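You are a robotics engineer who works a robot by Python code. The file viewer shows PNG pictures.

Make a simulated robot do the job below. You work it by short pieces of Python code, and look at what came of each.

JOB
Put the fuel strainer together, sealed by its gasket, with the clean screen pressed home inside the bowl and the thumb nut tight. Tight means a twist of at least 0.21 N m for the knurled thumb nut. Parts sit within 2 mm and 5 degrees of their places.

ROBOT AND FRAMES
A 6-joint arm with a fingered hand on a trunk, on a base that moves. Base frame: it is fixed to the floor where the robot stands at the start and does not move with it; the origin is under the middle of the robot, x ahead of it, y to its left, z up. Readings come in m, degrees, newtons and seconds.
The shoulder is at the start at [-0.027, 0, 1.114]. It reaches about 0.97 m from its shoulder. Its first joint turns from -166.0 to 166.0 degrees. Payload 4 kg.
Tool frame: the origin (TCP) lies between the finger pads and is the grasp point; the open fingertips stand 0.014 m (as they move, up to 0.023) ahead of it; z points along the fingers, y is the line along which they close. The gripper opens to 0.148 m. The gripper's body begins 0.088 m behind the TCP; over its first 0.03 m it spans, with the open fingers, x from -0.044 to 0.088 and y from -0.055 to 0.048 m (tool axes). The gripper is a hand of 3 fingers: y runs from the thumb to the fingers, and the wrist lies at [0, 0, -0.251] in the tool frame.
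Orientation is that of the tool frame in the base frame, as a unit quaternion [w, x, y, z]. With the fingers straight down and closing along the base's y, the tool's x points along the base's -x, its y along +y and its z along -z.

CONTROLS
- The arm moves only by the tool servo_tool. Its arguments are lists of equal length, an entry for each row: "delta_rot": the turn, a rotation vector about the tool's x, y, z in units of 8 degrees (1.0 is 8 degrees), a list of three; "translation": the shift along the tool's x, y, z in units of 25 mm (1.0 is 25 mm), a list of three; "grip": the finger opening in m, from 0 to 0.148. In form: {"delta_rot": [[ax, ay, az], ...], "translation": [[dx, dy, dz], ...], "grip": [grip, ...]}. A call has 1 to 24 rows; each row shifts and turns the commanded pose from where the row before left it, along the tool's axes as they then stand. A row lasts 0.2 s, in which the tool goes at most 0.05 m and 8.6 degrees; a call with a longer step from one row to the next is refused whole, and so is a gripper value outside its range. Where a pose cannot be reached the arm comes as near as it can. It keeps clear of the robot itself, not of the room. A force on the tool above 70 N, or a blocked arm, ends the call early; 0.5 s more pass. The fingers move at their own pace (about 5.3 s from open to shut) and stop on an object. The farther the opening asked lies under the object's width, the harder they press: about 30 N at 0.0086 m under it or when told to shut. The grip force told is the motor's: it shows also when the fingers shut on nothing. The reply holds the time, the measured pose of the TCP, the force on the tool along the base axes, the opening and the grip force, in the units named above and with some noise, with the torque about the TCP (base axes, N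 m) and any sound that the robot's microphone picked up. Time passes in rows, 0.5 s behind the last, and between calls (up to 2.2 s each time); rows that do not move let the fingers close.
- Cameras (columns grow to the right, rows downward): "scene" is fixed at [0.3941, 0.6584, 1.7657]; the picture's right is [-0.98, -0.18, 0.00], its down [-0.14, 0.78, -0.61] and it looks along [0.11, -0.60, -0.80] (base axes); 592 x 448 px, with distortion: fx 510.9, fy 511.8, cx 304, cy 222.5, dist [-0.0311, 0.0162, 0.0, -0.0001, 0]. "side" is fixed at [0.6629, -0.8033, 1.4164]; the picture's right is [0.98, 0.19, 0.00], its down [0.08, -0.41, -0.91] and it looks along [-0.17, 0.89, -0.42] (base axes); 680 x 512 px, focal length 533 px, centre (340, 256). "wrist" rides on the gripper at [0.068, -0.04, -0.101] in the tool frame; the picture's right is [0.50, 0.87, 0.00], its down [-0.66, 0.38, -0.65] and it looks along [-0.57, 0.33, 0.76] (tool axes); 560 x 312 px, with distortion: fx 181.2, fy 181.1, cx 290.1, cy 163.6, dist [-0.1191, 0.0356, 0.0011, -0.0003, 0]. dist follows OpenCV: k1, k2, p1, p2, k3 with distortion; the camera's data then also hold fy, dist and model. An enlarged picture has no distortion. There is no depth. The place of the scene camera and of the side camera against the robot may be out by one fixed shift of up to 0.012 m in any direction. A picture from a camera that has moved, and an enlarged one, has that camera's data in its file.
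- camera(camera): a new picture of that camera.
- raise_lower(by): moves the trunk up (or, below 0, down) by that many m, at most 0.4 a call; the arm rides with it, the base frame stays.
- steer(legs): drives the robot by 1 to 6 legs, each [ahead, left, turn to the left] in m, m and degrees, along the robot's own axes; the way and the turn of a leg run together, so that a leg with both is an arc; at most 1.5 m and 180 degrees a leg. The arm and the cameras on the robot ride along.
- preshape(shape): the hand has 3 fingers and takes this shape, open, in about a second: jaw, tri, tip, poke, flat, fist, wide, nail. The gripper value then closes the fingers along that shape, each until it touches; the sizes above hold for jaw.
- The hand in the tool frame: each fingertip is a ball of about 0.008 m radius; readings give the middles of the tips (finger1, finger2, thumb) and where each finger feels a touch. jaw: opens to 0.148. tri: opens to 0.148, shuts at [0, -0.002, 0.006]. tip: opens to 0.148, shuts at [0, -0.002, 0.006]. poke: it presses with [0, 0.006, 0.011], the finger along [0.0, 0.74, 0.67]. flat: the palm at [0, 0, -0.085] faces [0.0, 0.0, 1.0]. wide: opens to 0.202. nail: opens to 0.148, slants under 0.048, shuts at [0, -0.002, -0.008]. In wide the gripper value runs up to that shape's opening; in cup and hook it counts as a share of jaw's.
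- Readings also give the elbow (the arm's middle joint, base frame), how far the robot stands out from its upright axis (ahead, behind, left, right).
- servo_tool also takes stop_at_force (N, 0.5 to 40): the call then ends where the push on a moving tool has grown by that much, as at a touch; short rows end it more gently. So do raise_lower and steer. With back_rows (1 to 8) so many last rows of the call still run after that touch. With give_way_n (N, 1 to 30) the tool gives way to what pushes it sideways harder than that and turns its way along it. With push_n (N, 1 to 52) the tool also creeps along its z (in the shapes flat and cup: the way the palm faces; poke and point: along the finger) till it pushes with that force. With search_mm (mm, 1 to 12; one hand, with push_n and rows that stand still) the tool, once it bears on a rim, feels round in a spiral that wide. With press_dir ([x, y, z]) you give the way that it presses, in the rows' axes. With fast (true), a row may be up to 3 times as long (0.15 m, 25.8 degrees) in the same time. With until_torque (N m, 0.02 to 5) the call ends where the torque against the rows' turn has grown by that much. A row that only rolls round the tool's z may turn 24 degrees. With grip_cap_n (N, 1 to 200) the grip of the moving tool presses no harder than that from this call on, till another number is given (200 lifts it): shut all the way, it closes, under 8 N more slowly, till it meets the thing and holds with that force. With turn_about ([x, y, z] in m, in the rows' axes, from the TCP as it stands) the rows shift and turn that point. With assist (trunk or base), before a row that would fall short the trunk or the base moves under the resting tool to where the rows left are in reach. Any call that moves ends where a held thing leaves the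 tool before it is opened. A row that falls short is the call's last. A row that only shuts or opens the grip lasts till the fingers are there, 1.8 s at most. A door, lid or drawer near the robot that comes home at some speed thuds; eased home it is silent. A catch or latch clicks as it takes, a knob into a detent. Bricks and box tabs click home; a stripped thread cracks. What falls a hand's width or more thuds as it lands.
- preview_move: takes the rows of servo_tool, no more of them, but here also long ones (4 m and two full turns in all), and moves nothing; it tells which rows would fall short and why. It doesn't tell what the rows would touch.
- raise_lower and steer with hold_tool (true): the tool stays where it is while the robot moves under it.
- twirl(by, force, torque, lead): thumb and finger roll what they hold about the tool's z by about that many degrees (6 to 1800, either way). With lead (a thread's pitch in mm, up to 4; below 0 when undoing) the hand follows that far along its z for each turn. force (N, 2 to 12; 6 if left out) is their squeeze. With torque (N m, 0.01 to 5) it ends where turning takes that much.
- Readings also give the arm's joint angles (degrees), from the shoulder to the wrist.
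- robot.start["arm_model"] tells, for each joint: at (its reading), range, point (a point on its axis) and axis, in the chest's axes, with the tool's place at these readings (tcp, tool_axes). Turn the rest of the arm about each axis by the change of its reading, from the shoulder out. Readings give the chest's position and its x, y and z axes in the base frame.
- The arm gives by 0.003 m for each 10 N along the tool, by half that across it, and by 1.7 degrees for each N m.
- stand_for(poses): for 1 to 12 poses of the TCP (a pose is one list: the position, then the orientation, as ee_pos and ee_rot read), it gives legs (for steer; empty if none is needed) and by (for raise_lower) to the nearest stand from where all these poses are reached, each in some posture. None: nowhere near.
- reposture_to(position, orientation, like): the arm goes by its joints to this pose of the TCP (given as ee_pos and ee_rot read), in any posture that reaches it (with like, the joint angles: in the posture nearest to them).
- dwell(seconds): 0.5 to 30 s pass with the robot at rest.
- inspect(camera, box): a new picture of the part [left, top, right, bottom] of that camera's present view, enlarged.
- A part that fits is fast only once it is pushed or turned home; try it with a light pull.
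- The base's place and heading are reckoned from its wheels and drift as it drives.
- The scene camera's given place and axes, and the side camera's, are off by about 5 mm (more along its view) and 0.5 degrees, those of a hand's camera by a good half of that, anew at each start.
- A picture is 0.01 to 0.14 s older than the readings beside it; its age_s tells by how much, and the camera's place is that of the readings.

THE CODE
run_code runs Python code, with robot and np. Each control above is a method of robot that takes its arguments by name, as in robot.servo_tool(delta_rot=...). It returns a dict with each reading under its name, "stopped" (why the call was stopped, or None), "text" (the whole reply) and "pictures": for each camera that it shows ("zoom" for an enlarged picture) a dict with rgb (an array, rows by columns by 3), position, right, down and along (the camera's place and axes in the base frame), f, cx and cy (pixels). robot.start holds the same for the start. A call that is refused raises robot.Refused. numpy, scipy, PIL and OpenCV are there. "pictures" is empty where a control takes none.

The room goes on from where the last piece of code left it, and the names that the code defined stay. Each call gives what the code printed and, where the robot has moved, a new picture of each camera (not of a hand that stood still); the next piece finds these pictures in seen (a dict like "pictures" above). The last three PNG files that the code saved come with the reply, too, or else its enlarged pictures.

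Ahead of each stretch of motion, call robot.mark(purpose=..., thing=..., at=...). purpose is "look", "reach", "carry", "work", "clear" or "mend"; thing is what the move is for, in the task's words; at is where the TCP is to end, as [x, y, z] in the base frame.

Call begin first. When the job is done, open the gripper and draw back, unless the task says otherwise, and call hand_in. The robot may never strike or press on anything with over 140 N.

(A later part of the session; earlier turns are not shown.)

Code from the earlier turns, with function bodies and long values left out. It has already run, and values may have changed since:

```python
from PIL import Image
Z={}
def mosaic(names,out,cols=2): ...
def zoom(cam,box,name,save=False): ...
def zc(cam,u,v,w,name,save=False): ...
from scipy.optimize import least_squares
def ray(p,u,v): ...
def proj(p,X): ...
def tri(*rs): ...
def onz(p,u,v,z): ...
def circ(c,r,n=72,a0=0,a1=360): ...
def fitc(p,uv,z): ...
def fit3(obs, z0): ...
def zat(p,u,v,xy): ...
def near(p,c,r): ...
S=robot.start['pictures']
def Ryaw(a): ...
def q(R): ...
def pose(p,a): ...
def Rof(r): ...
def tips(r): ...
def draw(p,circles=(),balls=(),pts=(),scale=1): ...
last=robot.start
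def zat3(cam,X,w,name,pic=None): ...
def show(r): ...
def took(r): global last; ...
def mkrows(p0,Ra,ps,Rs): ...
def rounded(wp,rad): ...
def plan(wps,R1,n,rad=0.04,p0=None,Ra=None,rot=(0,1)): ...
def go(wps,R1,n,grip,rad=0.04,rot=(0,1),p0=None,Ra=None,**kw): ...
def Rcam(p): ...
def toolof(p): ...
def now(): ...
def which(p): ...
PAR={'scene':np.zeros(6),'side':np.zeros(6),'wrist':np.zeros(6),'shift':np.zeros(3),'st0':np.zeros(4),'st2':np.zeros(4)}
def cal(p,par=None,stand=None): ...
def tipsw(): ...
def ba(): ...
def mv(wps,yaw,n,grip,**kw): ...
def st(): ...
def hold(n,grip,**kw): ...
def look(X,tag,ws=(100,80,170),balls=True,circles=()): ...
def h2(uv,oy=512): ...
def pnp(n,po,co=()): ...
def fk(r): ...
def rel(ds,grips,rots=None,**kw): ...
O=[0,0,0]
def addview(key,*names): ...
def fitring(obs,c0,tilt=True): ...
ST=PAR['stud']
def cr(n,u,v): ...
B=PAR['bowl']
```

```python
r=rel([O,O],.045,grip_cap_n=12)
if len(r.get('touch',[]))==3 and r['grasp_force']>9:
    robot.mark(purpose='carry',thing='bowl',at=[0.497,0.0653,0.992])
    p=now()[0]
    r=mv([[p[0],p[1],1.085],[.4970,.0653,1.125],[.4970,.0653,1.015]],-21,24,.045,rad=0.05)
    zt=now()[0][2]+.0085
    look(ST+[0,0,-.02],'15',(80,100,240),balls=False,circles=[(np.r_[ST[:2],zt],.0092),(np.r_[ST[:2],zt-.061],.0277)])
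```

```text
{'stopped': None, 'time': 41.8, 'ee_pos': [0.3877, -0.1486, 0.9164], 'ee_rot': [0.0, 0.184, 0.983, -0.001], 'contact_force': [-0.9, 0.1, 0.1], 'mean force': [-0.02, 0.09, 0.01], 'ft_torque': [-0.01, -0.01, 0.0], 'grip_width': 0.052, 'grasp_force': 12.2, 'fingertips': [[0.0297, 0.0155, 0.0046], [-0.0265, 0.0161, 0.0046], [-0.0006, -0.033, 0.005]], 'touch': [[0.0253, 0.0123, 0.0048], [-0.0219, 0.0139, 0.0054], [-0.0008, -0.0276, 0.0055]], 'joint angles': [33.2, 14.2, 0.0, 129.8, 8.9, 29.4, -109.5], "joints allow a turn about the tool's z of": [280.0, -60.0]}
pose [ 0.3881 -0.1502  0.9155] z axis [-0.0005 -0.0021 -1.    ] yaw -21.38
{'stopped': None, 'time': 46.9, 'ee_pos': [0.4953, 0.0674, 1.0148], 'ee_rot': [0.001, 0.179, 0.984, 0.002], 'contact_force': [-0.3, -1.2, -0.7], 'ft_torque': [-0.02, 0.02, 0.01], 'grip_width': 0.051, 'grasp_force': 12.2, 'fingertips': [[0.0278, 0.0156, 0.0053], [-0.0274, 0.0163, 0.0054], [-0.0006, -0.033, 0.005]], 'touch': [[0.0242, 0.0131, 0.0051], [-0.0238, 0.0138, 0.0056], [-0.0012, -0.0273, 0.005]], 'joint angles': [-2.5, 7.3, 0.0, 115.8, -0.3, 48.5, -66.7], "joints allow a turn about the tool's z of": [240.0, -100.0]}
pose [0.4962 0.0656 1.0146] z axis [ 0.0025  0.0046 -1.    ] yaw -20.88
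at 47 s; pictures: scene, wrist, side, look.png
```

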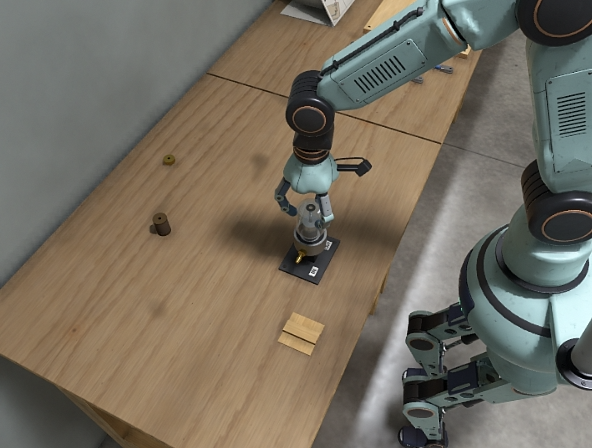

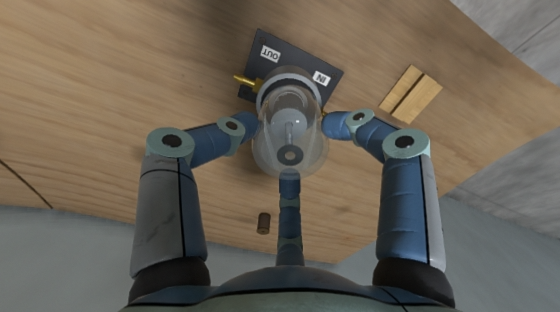

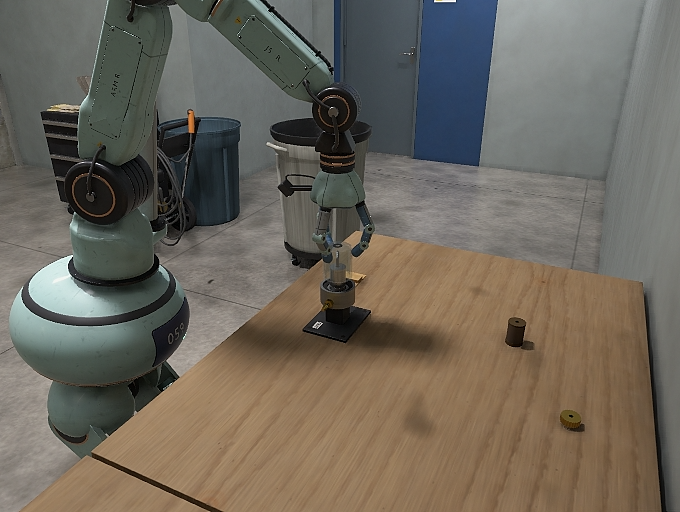

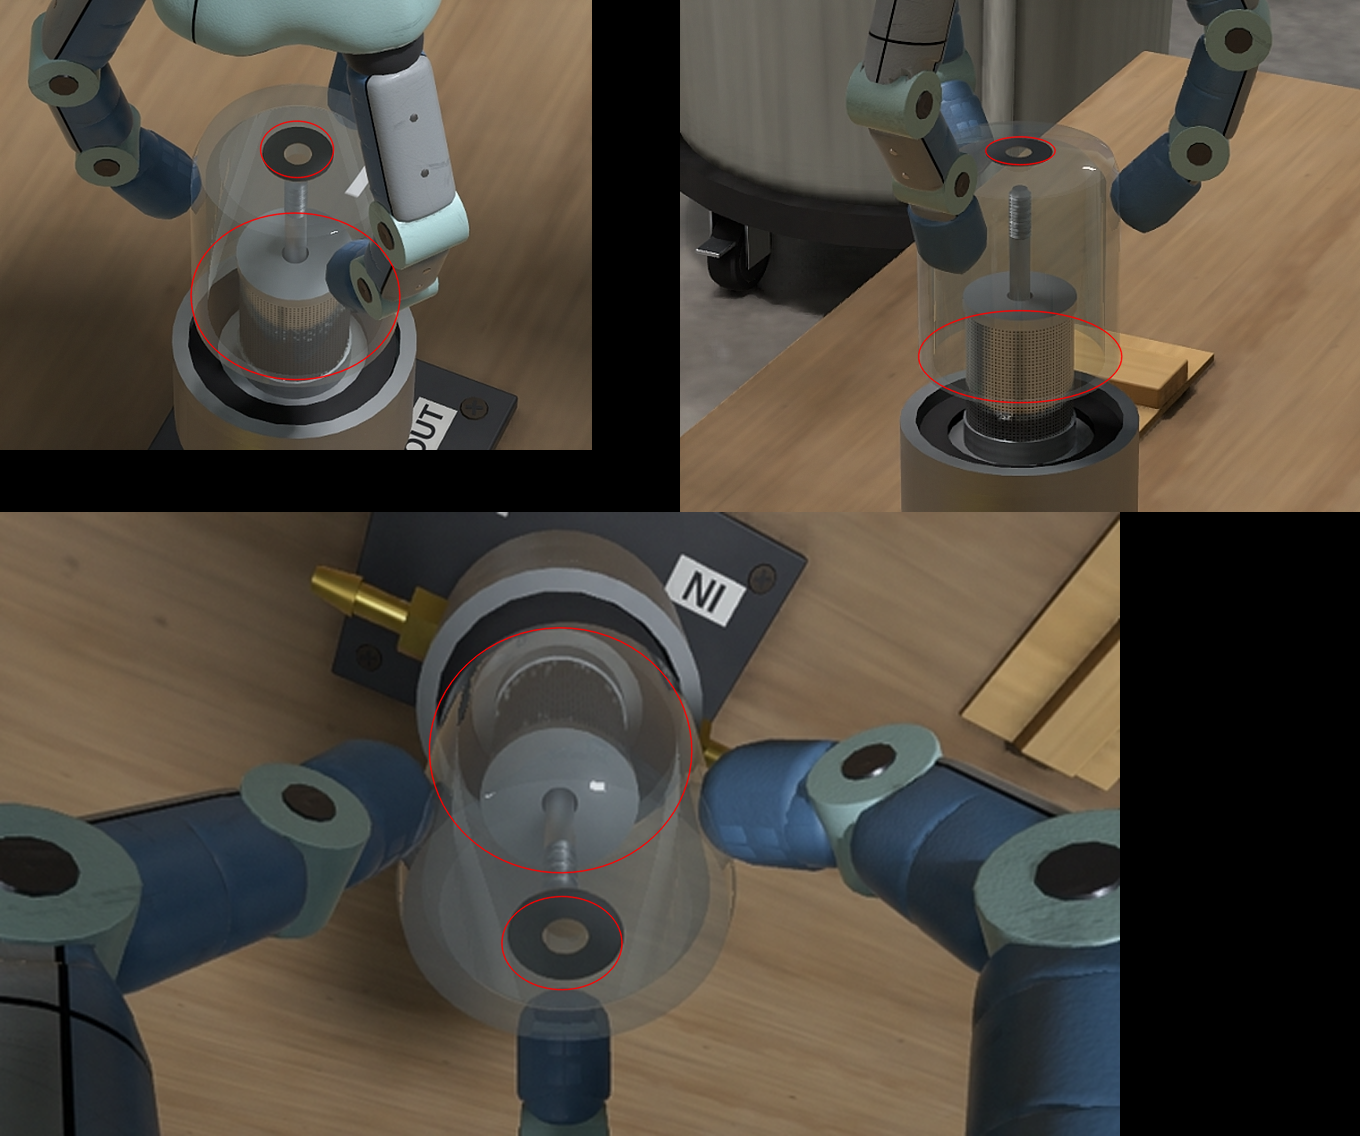

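```python
X,e=tri(cr('a15',298,153.5),cr('b15',338.5,152)); off=(X-ST)*1000; print(off,np.array(e)*1000)
print((onz(cal(Z['w15']),*h2([(565.5,936)])[0],X[2])-ST)*1000)
c=-off[:2]/2
ds=[[c[0],c[1],-1.5],[c[0],c[1],-2]]+[[0,0,-2]]*9+[[0,0,-1]]*5
r=rel(ds,.045,stop_at_force=4)
look(ST+[0,0,-.035],'16',(80,100,240),balls=False,circles=[(np.r_[ST[:2],1.0],.0092),(np.r_[ST[:2],.939],.0277)])
```

```text
[-0.5232  0.7497 10.28  ] [[-0.0113 -0.0021  0.0002]
 [ 0.0113  0.0021 -0.0002]]
[-1.118   0.4469 10.28  ]
{'stopped': "stopped in row 14: the force on the tool changed by as much as was asked; the commanded pose now lies on the row's line, as far along as the tool got", 'time': 50.3, 'ee_pos': [0.4953, 0.0651, 0.9942], 'ee_rot': [0.001, 0.179, 0.984, 0.002], 'contact_force': [0.0, 0.1, 1.2], 'ft_torque': [-0.03, 0.04, 0.01], 'grip_width': 0.051, 'grasp_force': 12.2, 'fingertips': [[0.0278, 0.0156, 0.0053], [-0.0274, 0.0163, 0.0054], [-0.0006, -0.0325, 0.0047]], 'touch': [[0.0245, 0.0131, 0.0055], [-0.0232, 0.0138, 0.0063], [-0.001, -0.0265, 0.0045]], 'joint angles': [-2.4, 9.4, 0.0, 117.1, -0.3, 45.2, -66.7], "joints allow a turn about the tool's z of": [240.0, -100.0], 'stopped in row 14': "the force on the tool changed by as much as was asked; the commanded pose now lies on the row's line, as far along as the tool got"}
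pose [0.4967 0.0649 0.9935] z axis [ 0.0047  0.0026 -1.    ] yaw -20.75
at 50 s; pictures: scene, wrist, side, look.png
```

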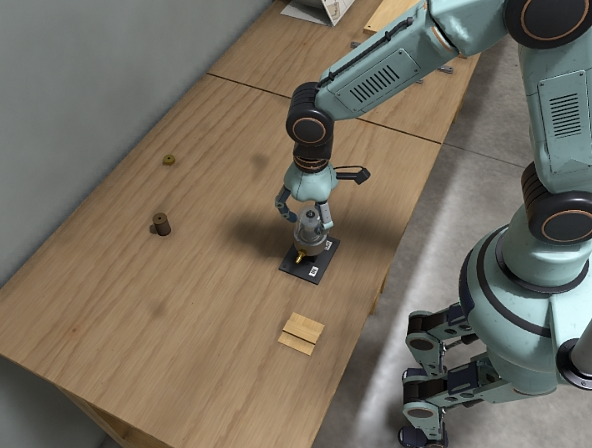

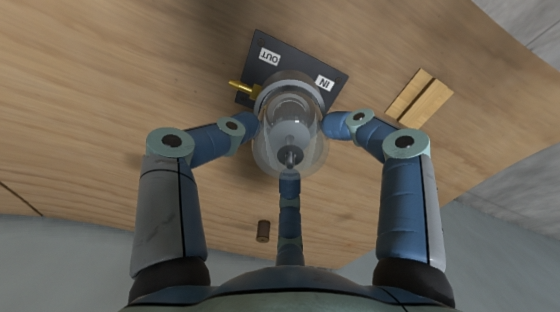

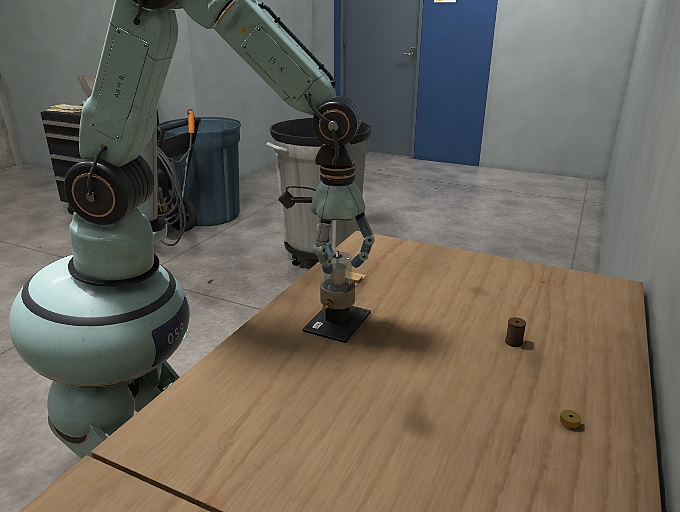

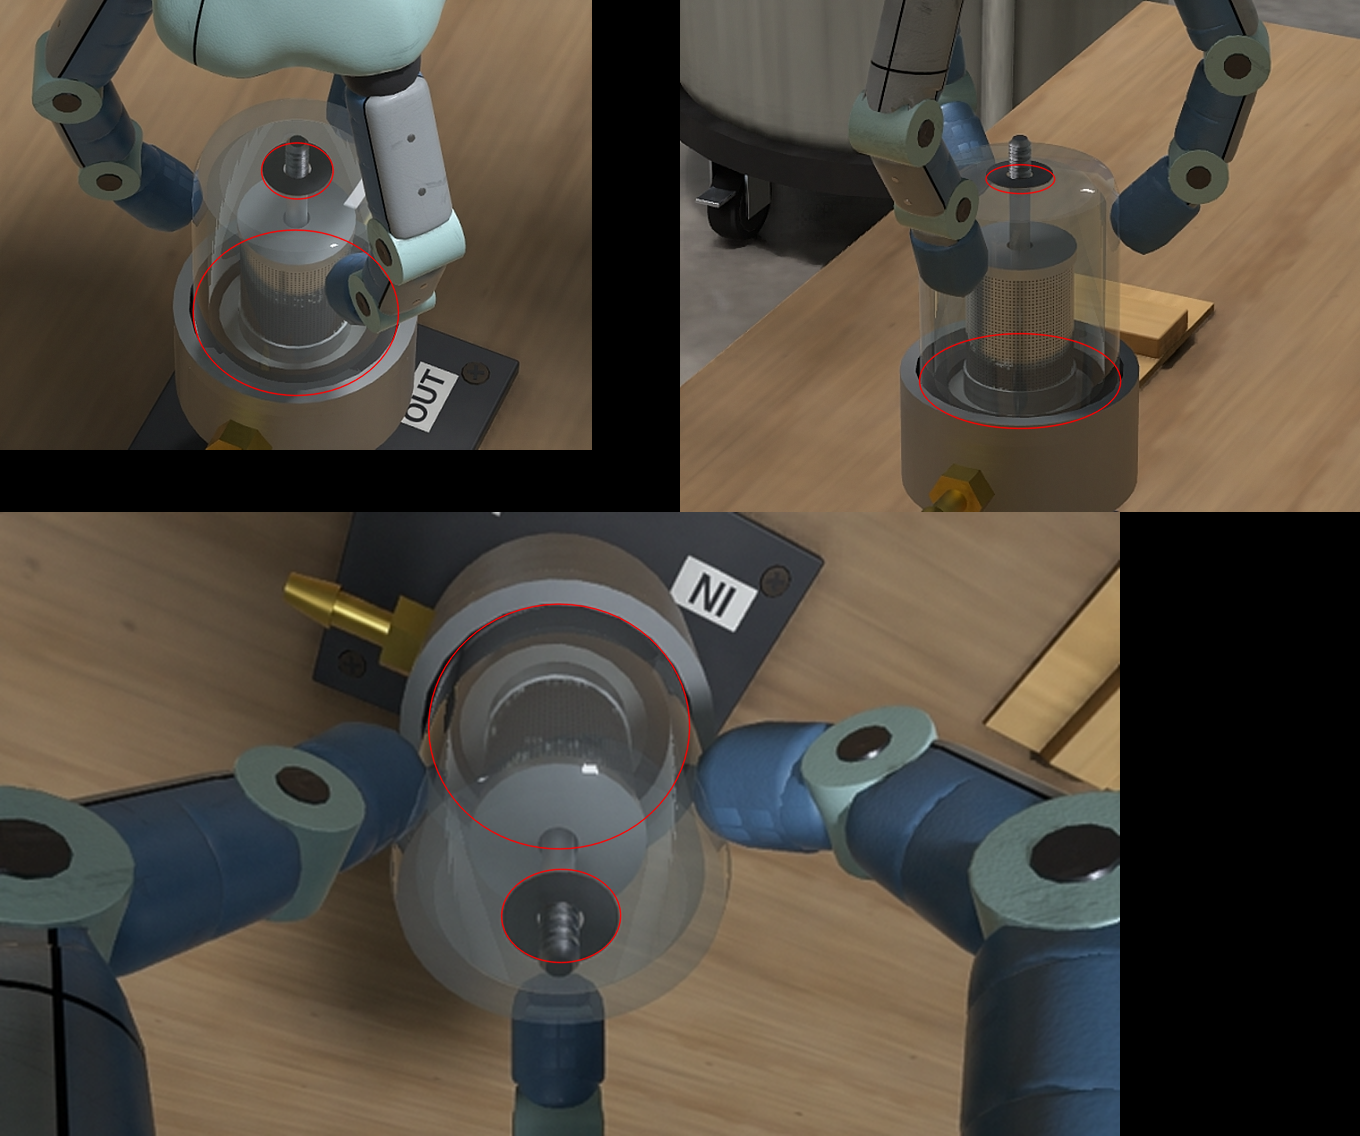

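```python
X,e=tri(cr('a16',297,168),cr('b16',339.5,174)); print('top',X)
bb=fit3([(cal(Z['sc_bowl']),[(189,305),(295,378),(391,315),(230,360)]),(cal(Z['sd_bowl']),[(217,380),(330,453),(480,360),(430,424)])],.862); print(bb,'height',B[2]-bb[0][2],'bottom now',X[2]-(B[2]-bb[0][2]))
N=PAR['nut']
for yaw in(-21,):
  for ps in ([pose([N[0],N[1],.876],yaw)],[pose([N[0],N[1],.876],yaw),pose([.497,.065,1.06],yaw),pose([.497,.065,1.01],yaw)]):
    r=robot.stand_for(poses=ps); print(r['legs'],r['by'])
print(last['text'])
zoom('side',[0,200,400,512],'a');zoom('scene',[330,200,592,448],'b');mosaic(['a','b'],'m1')
```

```text
top [0.4968 0.0654 1.0012]
(array([ 0.3883, -0.1496,  0.8616,  0.0279]), np.float64(0.00042710428404040685)) height 0.061643559403901316 bottom now 0.9395951850330273
[[0.225, 0.0, 0.0]] -0.2
[[0.225, 0.0, 0.0]] -0.2
time: 50.3
ee_pos: [0.4953, 0.0651, 0.9942]
ee_rot: [0.001, 0.179, 0.984, 0.002]
contact_force: [0.0, 0.1, 1.2]
ft_torque: [-0.03, 0.04, 0.01]
grip_width: 0.051
grasp_force: 12.2
shape: jaw
fingertips: [[0.0278, 0.0156, 0.0053], [-0.0274, 0.0163, 0.0054], [-0.0006, -0.0325, 0.0047]]
touch: [[0.0245, 0.0131, 0.0055], [-0.0232, 0.0138, 0.0063], [-0.001, -0.0265, 0.0045]]
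joint angles: [-2.4, 9.4, 0.0, 117.1, -0.3, 45.2, -66.7]
elbow: [0.2253, 0.0535, 1.4612]
joints allow a turn about the tool's z of: [240.0, -100.0]
trunk travel left (down, up): [-0.265, 0.052]
robot x, y, heading: [0.0978, 0.0446, 0.3]
stands out: [0.466, 0.285, 0.351, 0.26]
chest position: [0.0436, 0.0509, 1.1174]
chest axes: [[0.9898, -0.0004, -0.1422], [0.0004, 1.0, 0.0], [0.1422, 0.0, 0.9898]]
stopped in row 14: the force on the tool changed by as much as was asked; the commanded pose now lies on the row's line, as far along as the tool got
at 50 s; pictures: scene, wrist, side, m1.png
```

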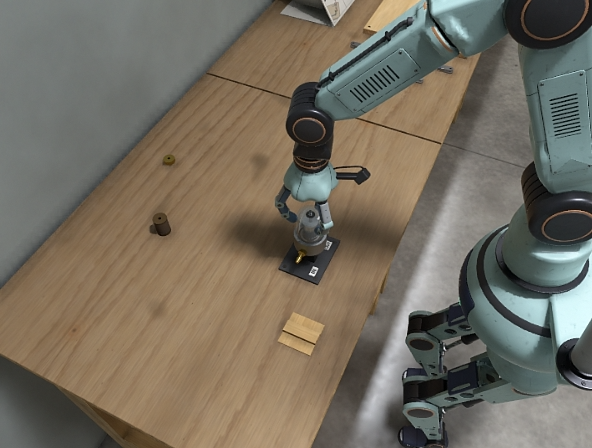

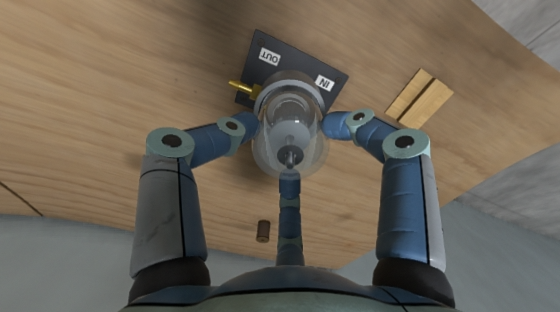

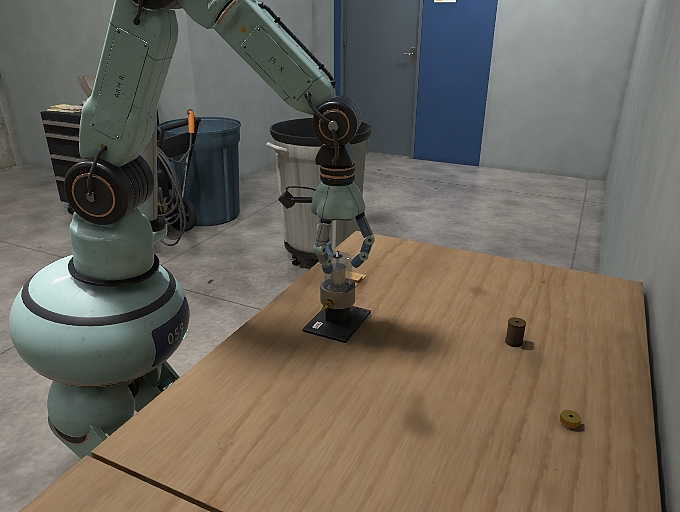

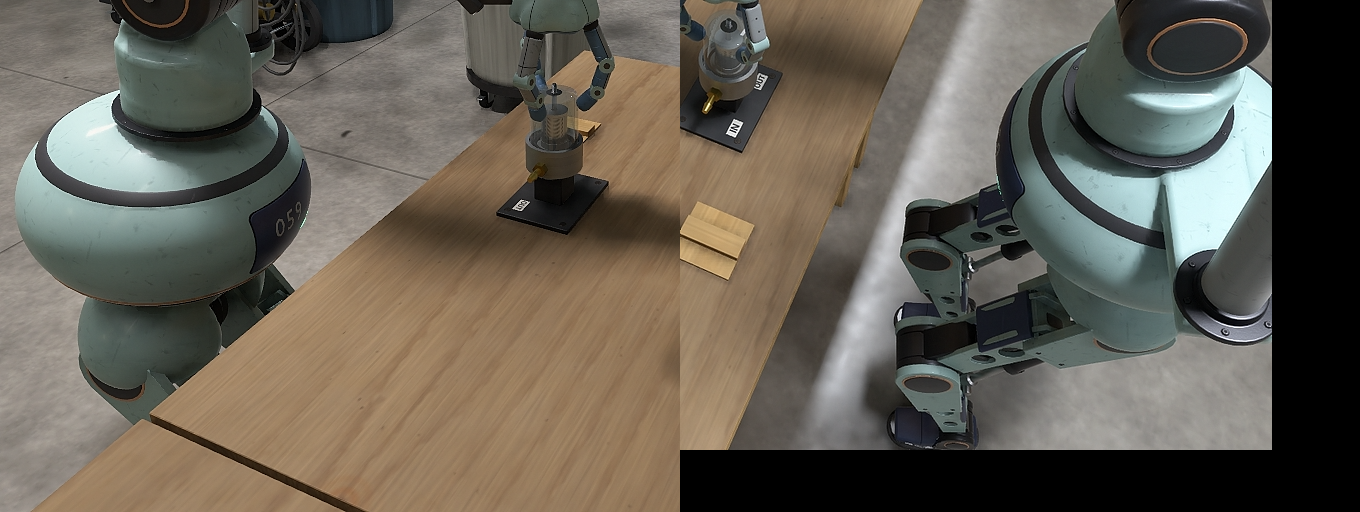

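```python
sc=cal(robot.camera(camera='scene')['pictures']['scene']); sd=cal(robot.camera(camera='side')['pictures']['side'])
A_=cal(Z['a']);B_=cal(Z['b'])
E=[onz(A_,151,414,.861),onz(A_,390,211,.861),onz(A_,583,51,.861),onz(B_,240,0,.861),onz(B_,48,448,.861)]
print(np.array(E)); E=np.array(E)[:,:2]; tt=np.linalg.svd(E-E.mean(0))[2][0]; tt*=np.sign(tt[1]); nn=np.array([tt[1],-tt[0]]); print(nn,E@nn,'nut',N[:2]@nn,N[:2]@tt)
Cp=np.array(last['chest position']);CR=np.array(last['chest axes']).T
sil=[(A_,16,207),(A_,30,160),(A_,65,115),(A_,30,255),(A_,60,284),(A_,311,188),(A_,300,145),(A_,280,117),(A_,300,230),(A_,270,264),(B_,316,150),(B_,330,100),(B_,365,62),(B_,330,205),(B_,370,250),(B_,430,281)]
def res(x):
    out=[]
    for p,u,v in sil:
        o,d=ray(p,u,v); o=(CR.T@(o-Cp)-[x[0],0,x[1]])/x[2:5]; d=CR.T@d/x[2:5]; d/=np.linalg.norm(d); out.append((np.linalg.norm(np.cross(o,d))-1)*.15)
    return out
s=least_squares(res,[0,-.29,.165,.165,.125]); print(s.x,np.abs(s.fun).max())
x=s.x; cen=Cp+CR@[x[0],0,x[1]]; sh=Cp+CR@[.03,0,0]
for dirn in(np.r_[nn,0],np.array([1.,0,0])): print('belly front',cen@dirn+np.linalg.norm(x[2:5]*(CR.T@dirn)),'shoulder',sh@dirn,cen)
print('shoulder t',sh[:2]@tt)
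p0,Ra=now()
for D in(.68,.69,.70,.71,.72):
    tg=np.r_[sh[:2]+D*nn,.876]; dr,tr=plan([p0+[0,0,.08],tg+[0,0,.1],tg],Ryaw(-21),20,p0=p0,Ra=Ra)
    print(D,robot.preview_move(delta_rot=dr,translation=tr,grip=[.05]*20)['text'][:150])
```

```text
[[ 0.2316 -0.3262  0.861 ]
 [ 0.3155  0.0062  0.861 ]
 [ 0.4554  0.5326  0.861 ]
 [ 0.2814 -0.1295  0.861 ]
 [ 0.4304  0.4454  0.861 ]]
[ 0.9678 -0.2519] [0.3063 0.3037 0.3066 0.305  0.3043] nut 0.8903964033344001 0.08274728990694494
[ 0.0004 -0.2865  0.1715  0.1637  0.124 ] 0.015616525463277207
belly front 0.16055587925394973 shoulder 0.05811218612609036 [0.0032 0.0509 0.8338]
belly front 0.1739178659757491 shoulder 0.073294 [0.0032 0.0509 0.8338]
shoulder t 0.06770947351476475
0.68 every row is in reach
fingertips at the last pose, as now bent (base frame): [[0.709, -0.094, 0.871], [0.762, -0.115, 0.869], [0.718, -0.149, 0.871]]
0.69 every row is in reach
fingertips at the last pose, as now bent (base frame): [[0.719, -0.097, 0.871], [0.771, -0.117, 0.869], [0.728, -0.152, 0.871]]
0.7 every row is in reach
fingertips at the last pose, as now bent (base frame): [[0.729, -0.1, 0.871], [0.781, -0.12, 0.869], [0.738, -0.154, 0.871]]
0.71 every row is in reach
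fingertips at the last pose, as now bent (base frame): [[0.738, -0.102, 0.871], [0.791, -0.122, 0.87], [0.747, -0.157, 0.871]]
0.72 every row is in reach
fingertips at the last pose, as now bent (base frame): [[0.748, -0.105, 0.871], [0.8, -0.125, 0.87], [0.757, -0.159, 0.871]]
at 50 s; pictures: scene, wrist, side
```

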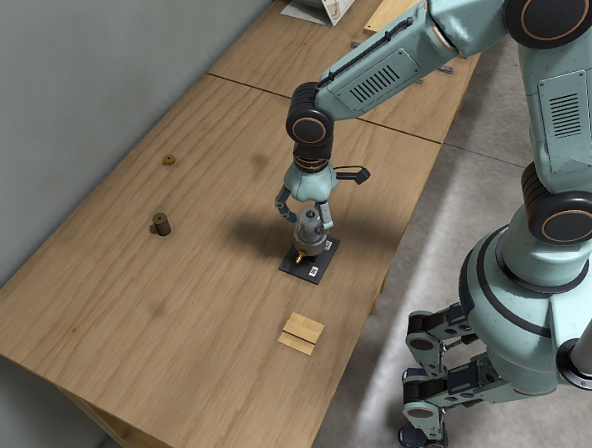

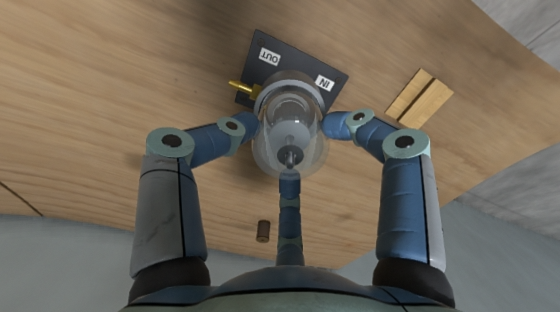

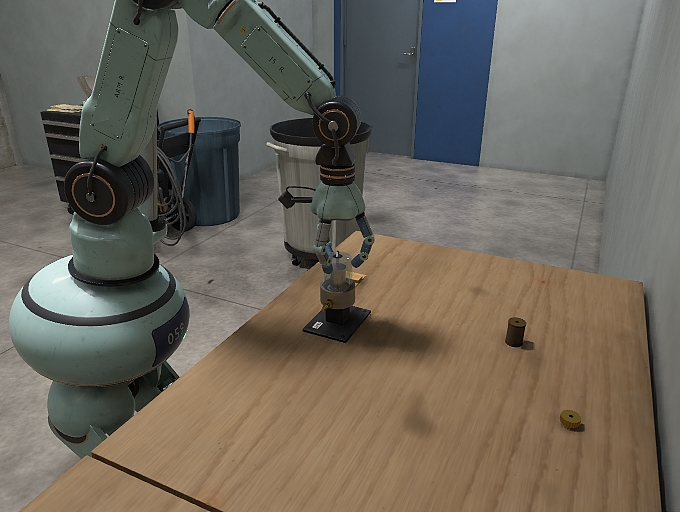

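```python
robot.mark(purpose='clear',thing='bowl',at=[0.497,0.065,0.994])
try:
    r=took(robot.preshape(shape='tip'))
except robot.Refused as ex:
    print('refused',ex); r=rel([O],.070); r=took(robot.preshape(shape='tip'))
print(r['text'])
look(ST+[0,0,-.035],'17',(80,100,240),balls=False,circles=[(np.r_[ST[:2],1.0012],.0092)])
```

```text
{'stopped': None, 'time': 51.2, 'ee_pos': [0.4953, 0.065, 0.9938], 'ee_rot': [0.001, 0.179, 0.984, 0.002], 'contact_force': [0.2, -1.0, -0.2], 'ft_torque': [0.03, 0.0, 0.01], 'grip_width': 0.1386, 'grasp_force': 0.1, 'fingertips': [[0.0695, 0.0397, 0.0072], [-0.0691, 0.0399, 0.0065], [0.0002, -0.0798, 0.0069]], 'joint angles': [-2.3, 9.4, 0.0, 117.1, -0.3, 45.2, -66.8]}
time: 51.2
ee_pos: [0.4953, 0.065, 0.9938]
ee_rot: [0.001, 0.179, 0.984, 0.002]
contact_force: [0.2, -1.0, -0.2]
ft_torque: [0.03, 0.0, 0.01]
grip_width: 0.1386
grasp_force: 0.1
shape: tip
fingertips: [[0.0695, 0.0397, 0.0072], [-0.0691, 0.0399, 0.0065], [0.0002, -0.0798, 0.0069]]
joint angles: [-2.3, 9.4, 0.0, 117.1, -0.3, 45.2, -66.8]
elbow: [0.2253, 0.0535, 1.4612]
trunk travel left (down, up): [-0.265, 0.052]
robot x, y, heading: [0.0978, 0.0446, 0.3]
stands out: [0.484, 0.285, 0.351, 0.26]
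chest position: [0.0436, 0.0508, 1.1174]
chest axes: [[0.9898, -0.0004, -0.1423], [0.0004, 1.0, 0.0], [0.1423, 0.0, 0.9898]]
at 51 s; pictures: scene, wrist, side, look.png
```

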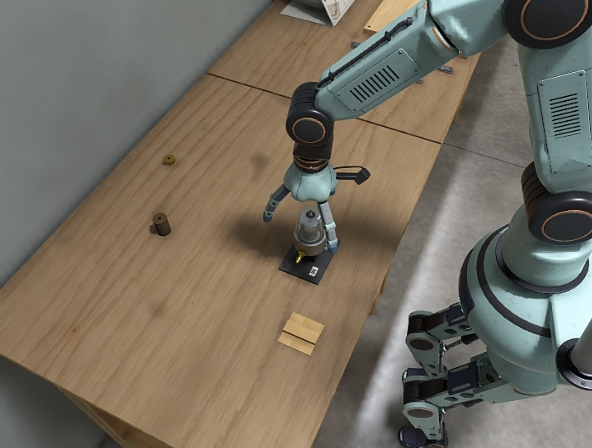

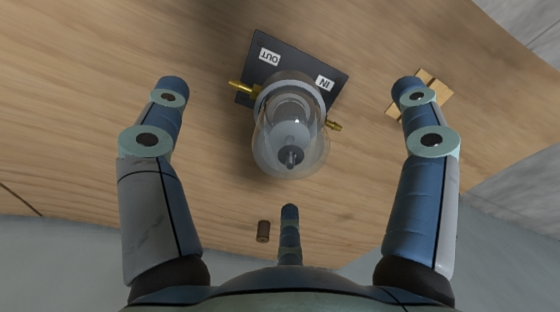

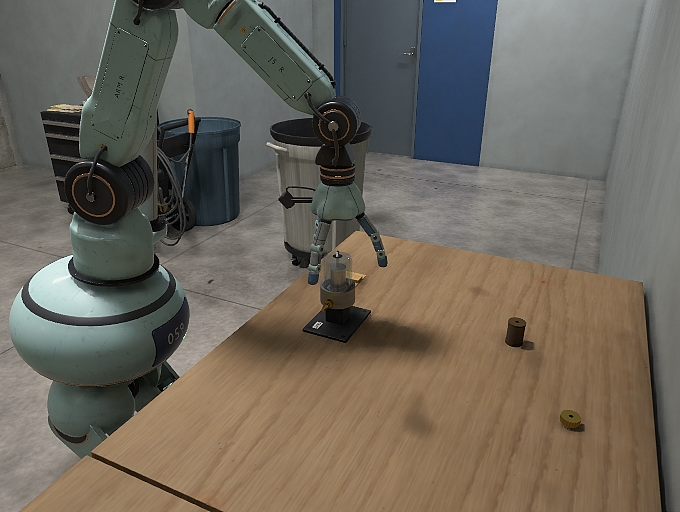

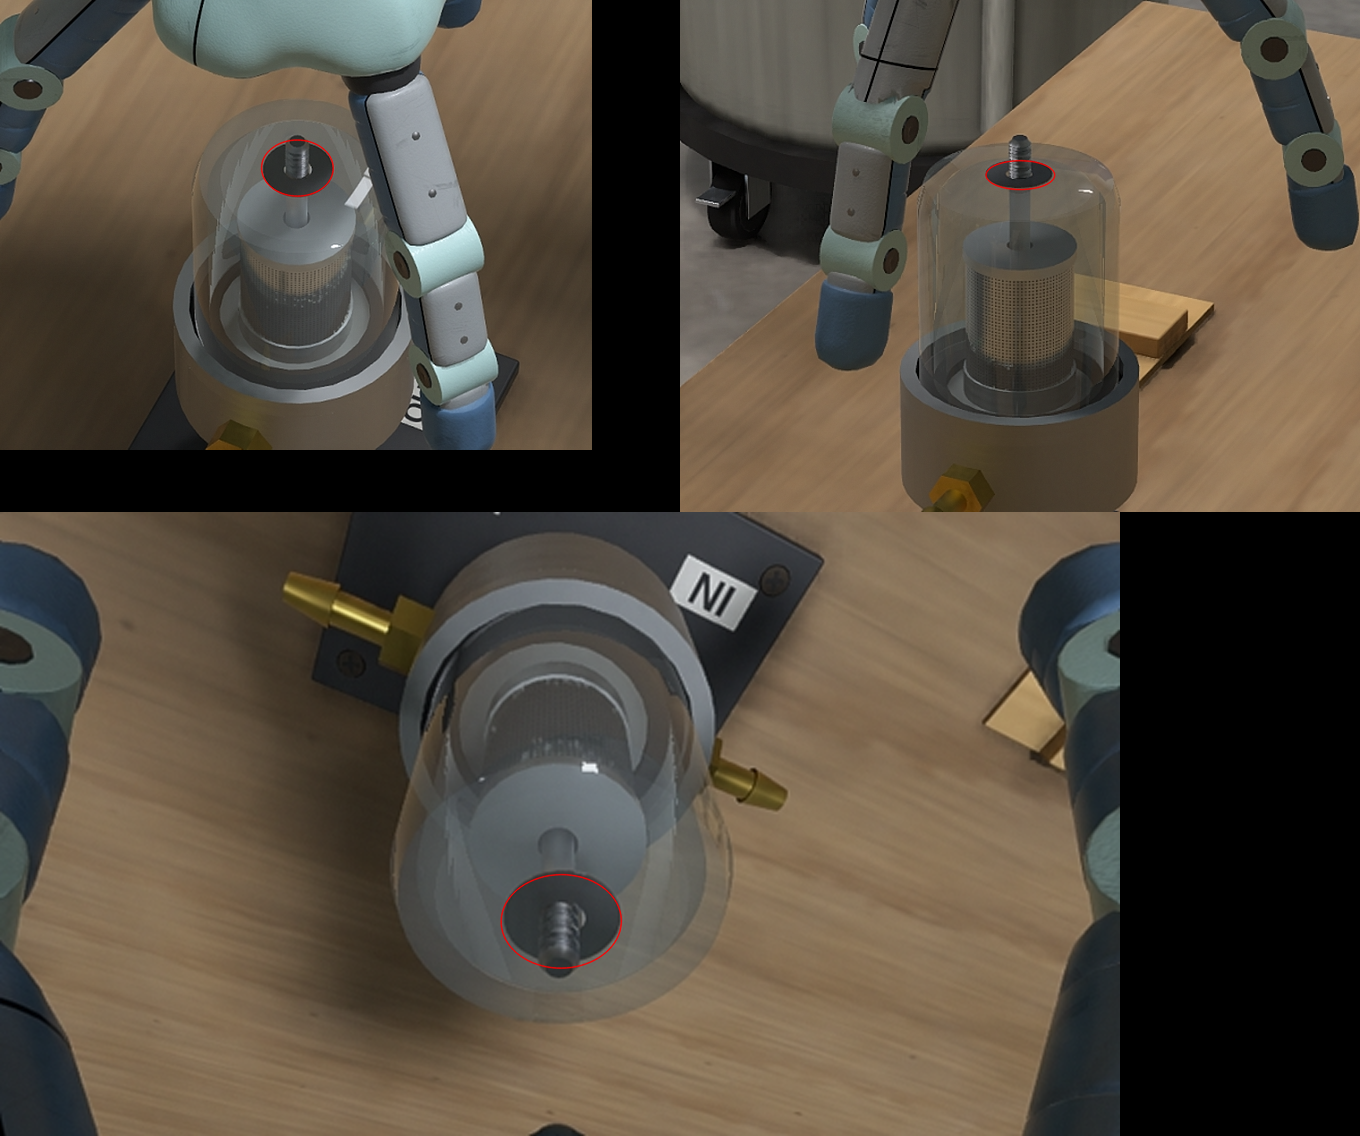

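```python
zat3('side',ST,30,'thr',cal(S['side']))
robot.mark(purpose='reach',thing='thumb nut',at=[float(N[0]),float(N[1]),0.877])
r=mv([[.4967,.065,1.075],[.63,-.07,1.075]],-21,11,.048,rad=0.04)
r=took(robot.raise_lower(by=-0.10)); print(r['text'])
Cp=np.array(last['chest position']);CR=np.array(last['chest axes']).T
x=s.x; cen=Cp+CR@[x[0],0,x[1]]; sh=Cp+CR@[.03,0,0]; dirn=np.r_[nn,0]
print('belly front',cen@dirn+np.linalg.norm(x[2:5]*(CR.T@dirn)),'shoulder',sh@dirn,sh,cen)
zoom('side',[0,200,400,512],'a');zoom('scene',[330,200,592,448],'b');zoom('scene',[0,320,170,448],'c');mosaic(['a','b','c','thr'],'m1')
```

```text
{'stopped': None, 'time': 54.0, 'ee_pos': [0.6281, -0.0705, 1.0755], 'ee_rot': [-0.001, 0.179, 0.984, -0.001], 'contact_force': [0.1, -0.2, 0.3], 'ft_torque': [-0.01, 0.02, 0.01], 'grip_width': 0.0494, 'grasp_force': 0.1, 'fingertips': [[0.0274, 0.0156, 0.0056], [-0.0257, 0.0162, 0.0054], [-0.0001, -0.0324, 0.0065]], 'joint angles': [12.8, 24.1, 0.0, 78.4, 1.9, 69.6, -82.7], "joints allow a turn about the tool's z of": [250.0, -90.0]}
pose [ 0.6295 -0.07    1.0753] z axis [-0.0018  0.0012 -1.    ] yaw -20.75
{'stopped': None, 'time': 55.8, 'ee_pos': [0.6288, -0.0688, 0.9753], 'ee_rot': [0.001, 0.184, 0.983, 0.001], 'contact_force': [0.0, -0.1, -0.4], 'ft_torque': [-0.01, -0.03, 0.02], 'grip_width': 0.0494, 'grasp_force': 0.1, 'fingertips': [[0.0274, 0.0156, 0.0056], [-0.0257, 0.0162, 0.0054], [-0.0001, -0.0324, 0.0065]], 'joint angles': [12.8, 22.9, 0.0, 75.8, 2.5, 70.5, -82.4]}
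time: 55.8
ee_pos: [0.6288, -0.0688, 0.9753]
ee_rot: [0.001, 0.184, 0.983, 0.001]
contact_force: [0.0, -0.1, -0.4]
ft_torque: [-0.01, -0.03, 0.02]
grip_width: 0.0494
grasp_force: 0.1
shape: tip
fingertips: [[0.0274, 0.0156, 0.0056], [-0.0257, 0.0162, 0.0054], [-0.0001, -0.0324, 0.0065]]
joint angles: [12.8, 22.9, 0.0, 75.8, 2.5, 70.5, -82.4]
elbow: [0.3012, 0.0085, 1.3055]
trunk travel left (down, up): [-0.165, 0.152]
robot x, y, heading: [0.0978, 0.0446, 0.3]
stands out: [0.599, 0.314, 0.351, 0.26]
chest position: [0.0337, 0.0486, 1.0198]
chest axes: [[0.9816, -0.0004, -0.1911], [0.0004, 1.0, 0.0], [0.1911, -0.0001, 0.9816]]
belly front 0.13736726408535657 shoulder 0.04887270566591476 [0.0631 0.0486 1.0141] [-0.0207  0.0486  0.7385]
at 56 s; pictures: scene, wrist, side, m1.png
```

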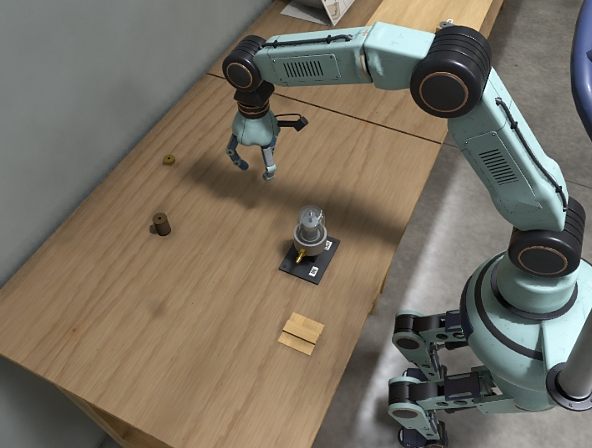

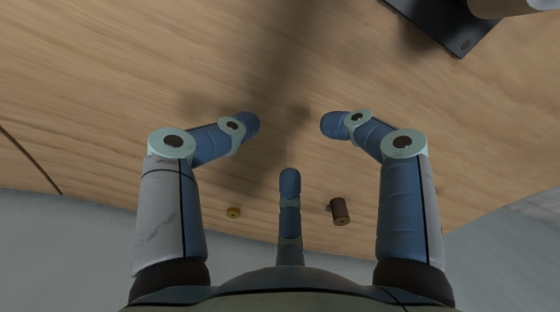

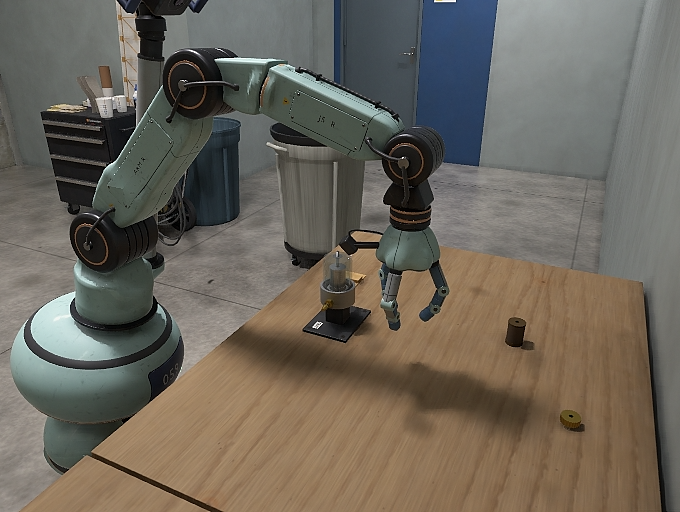

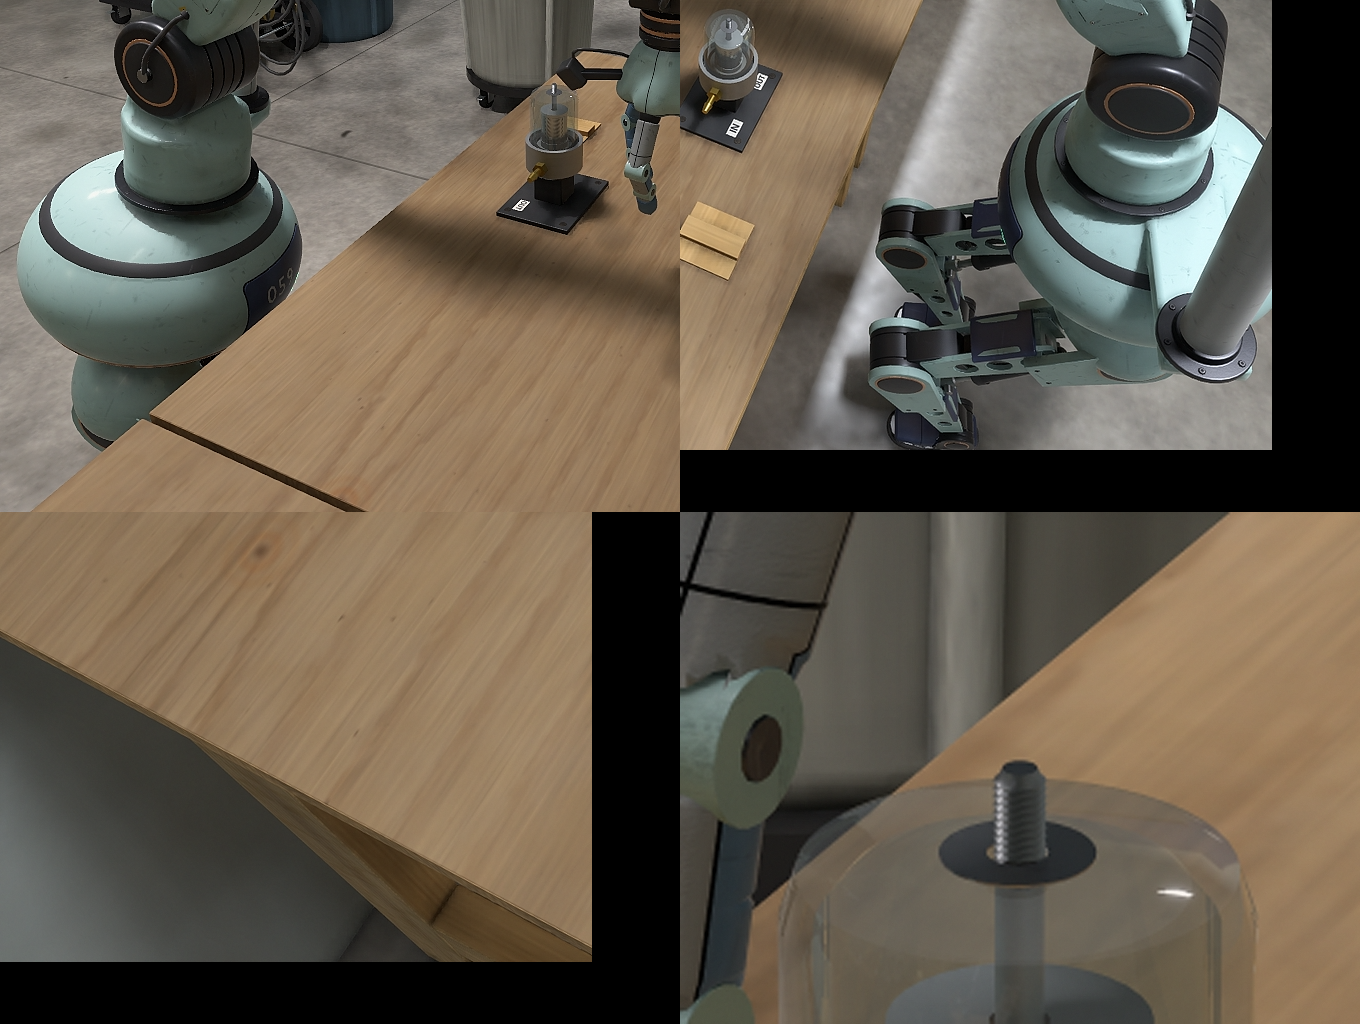

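```python
r=took(robot.steer(legs=[[0.155,-0.041,0]])); print(r['text'])
Cp=np.array(last['chest position']);CR=np.array(last['chest axes']).T; sh=Cp+CR@[.03,0,0]; print(np.linalg.norm(np.r_[N[:2],.877+.251]-sh))
look(now()[0]+[0,0,0.0],'18',(90,130,240),balls=True)
zat3('wrist',N,93,'w18n',cal(robot.camera(camera='wrist')['pictures']['wrist']))
Image.fromarray(draw(cal(Z['w18n']),circles=[(N,.014)],scale=2)['rgb']).save('m1.png')
```

```text
{'stopped': None, 'time': 57.5, 'ee_pos': [0.785, -0.1105, 0.976], 'ee_rot': [-0.001, 0.183, 0.983, 0.0], 'contact_force': [0.2, 0.0, -0.1], 'ft_torque': [-0.01, -0.03, -0.02], 'grip_width': 0.0494, 'grasp_force': 0.2, 'fingertips': [[0.0274, 0.0156, 0.0056], [-0.0257, 0.0162, 0.0054], [-0.0001, -0.0324, 0.0065]], 'joint angles': [12.9, 22.9, 0.0, 75.8, 2.5, 70.5, -82.5]}
time: 57.5
ee_pos: [0.785, -0.1105, 0.976]
ee_rot: [-0.001, 0.183, 0.983, 0.0]
contact_force: [0.2, 0.0, -0.1]
ft_torque: [-0.01, -0.03, -0.02]
grip_width: 0.0494
grasp_force: 0.2
shape: tip
fingertips: [[0.0274, 0.0156, 0.0056], [-0.0257, 0.0162, 0.0054], [-0.0001, -0.0324, 0.0065]]
joint angles: [12.9, 22.9, 0.0, 75.8, 2.5, 70.5, -82.5]
elbow: [0.456, -0.0315, 1.3054]
trunk travel left (down, up): [-0.165, 0.152]
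robot x, y, heading: [0.2602, 0.0124, 0.1]
stands out: [0.599, 0.314, 0.351, 0.26]
chest position: [0.1901, 0.0091, 1.0201]
chest axes: [[0.9815, -0.0001, -0.1912], [0.0001, 1.0, 0.0001], [0.1912, -0.0001, 0.9815]]
0.6899006331851502
at 57 s; pictures: scene, wrist, side, look.png, m1.png
```

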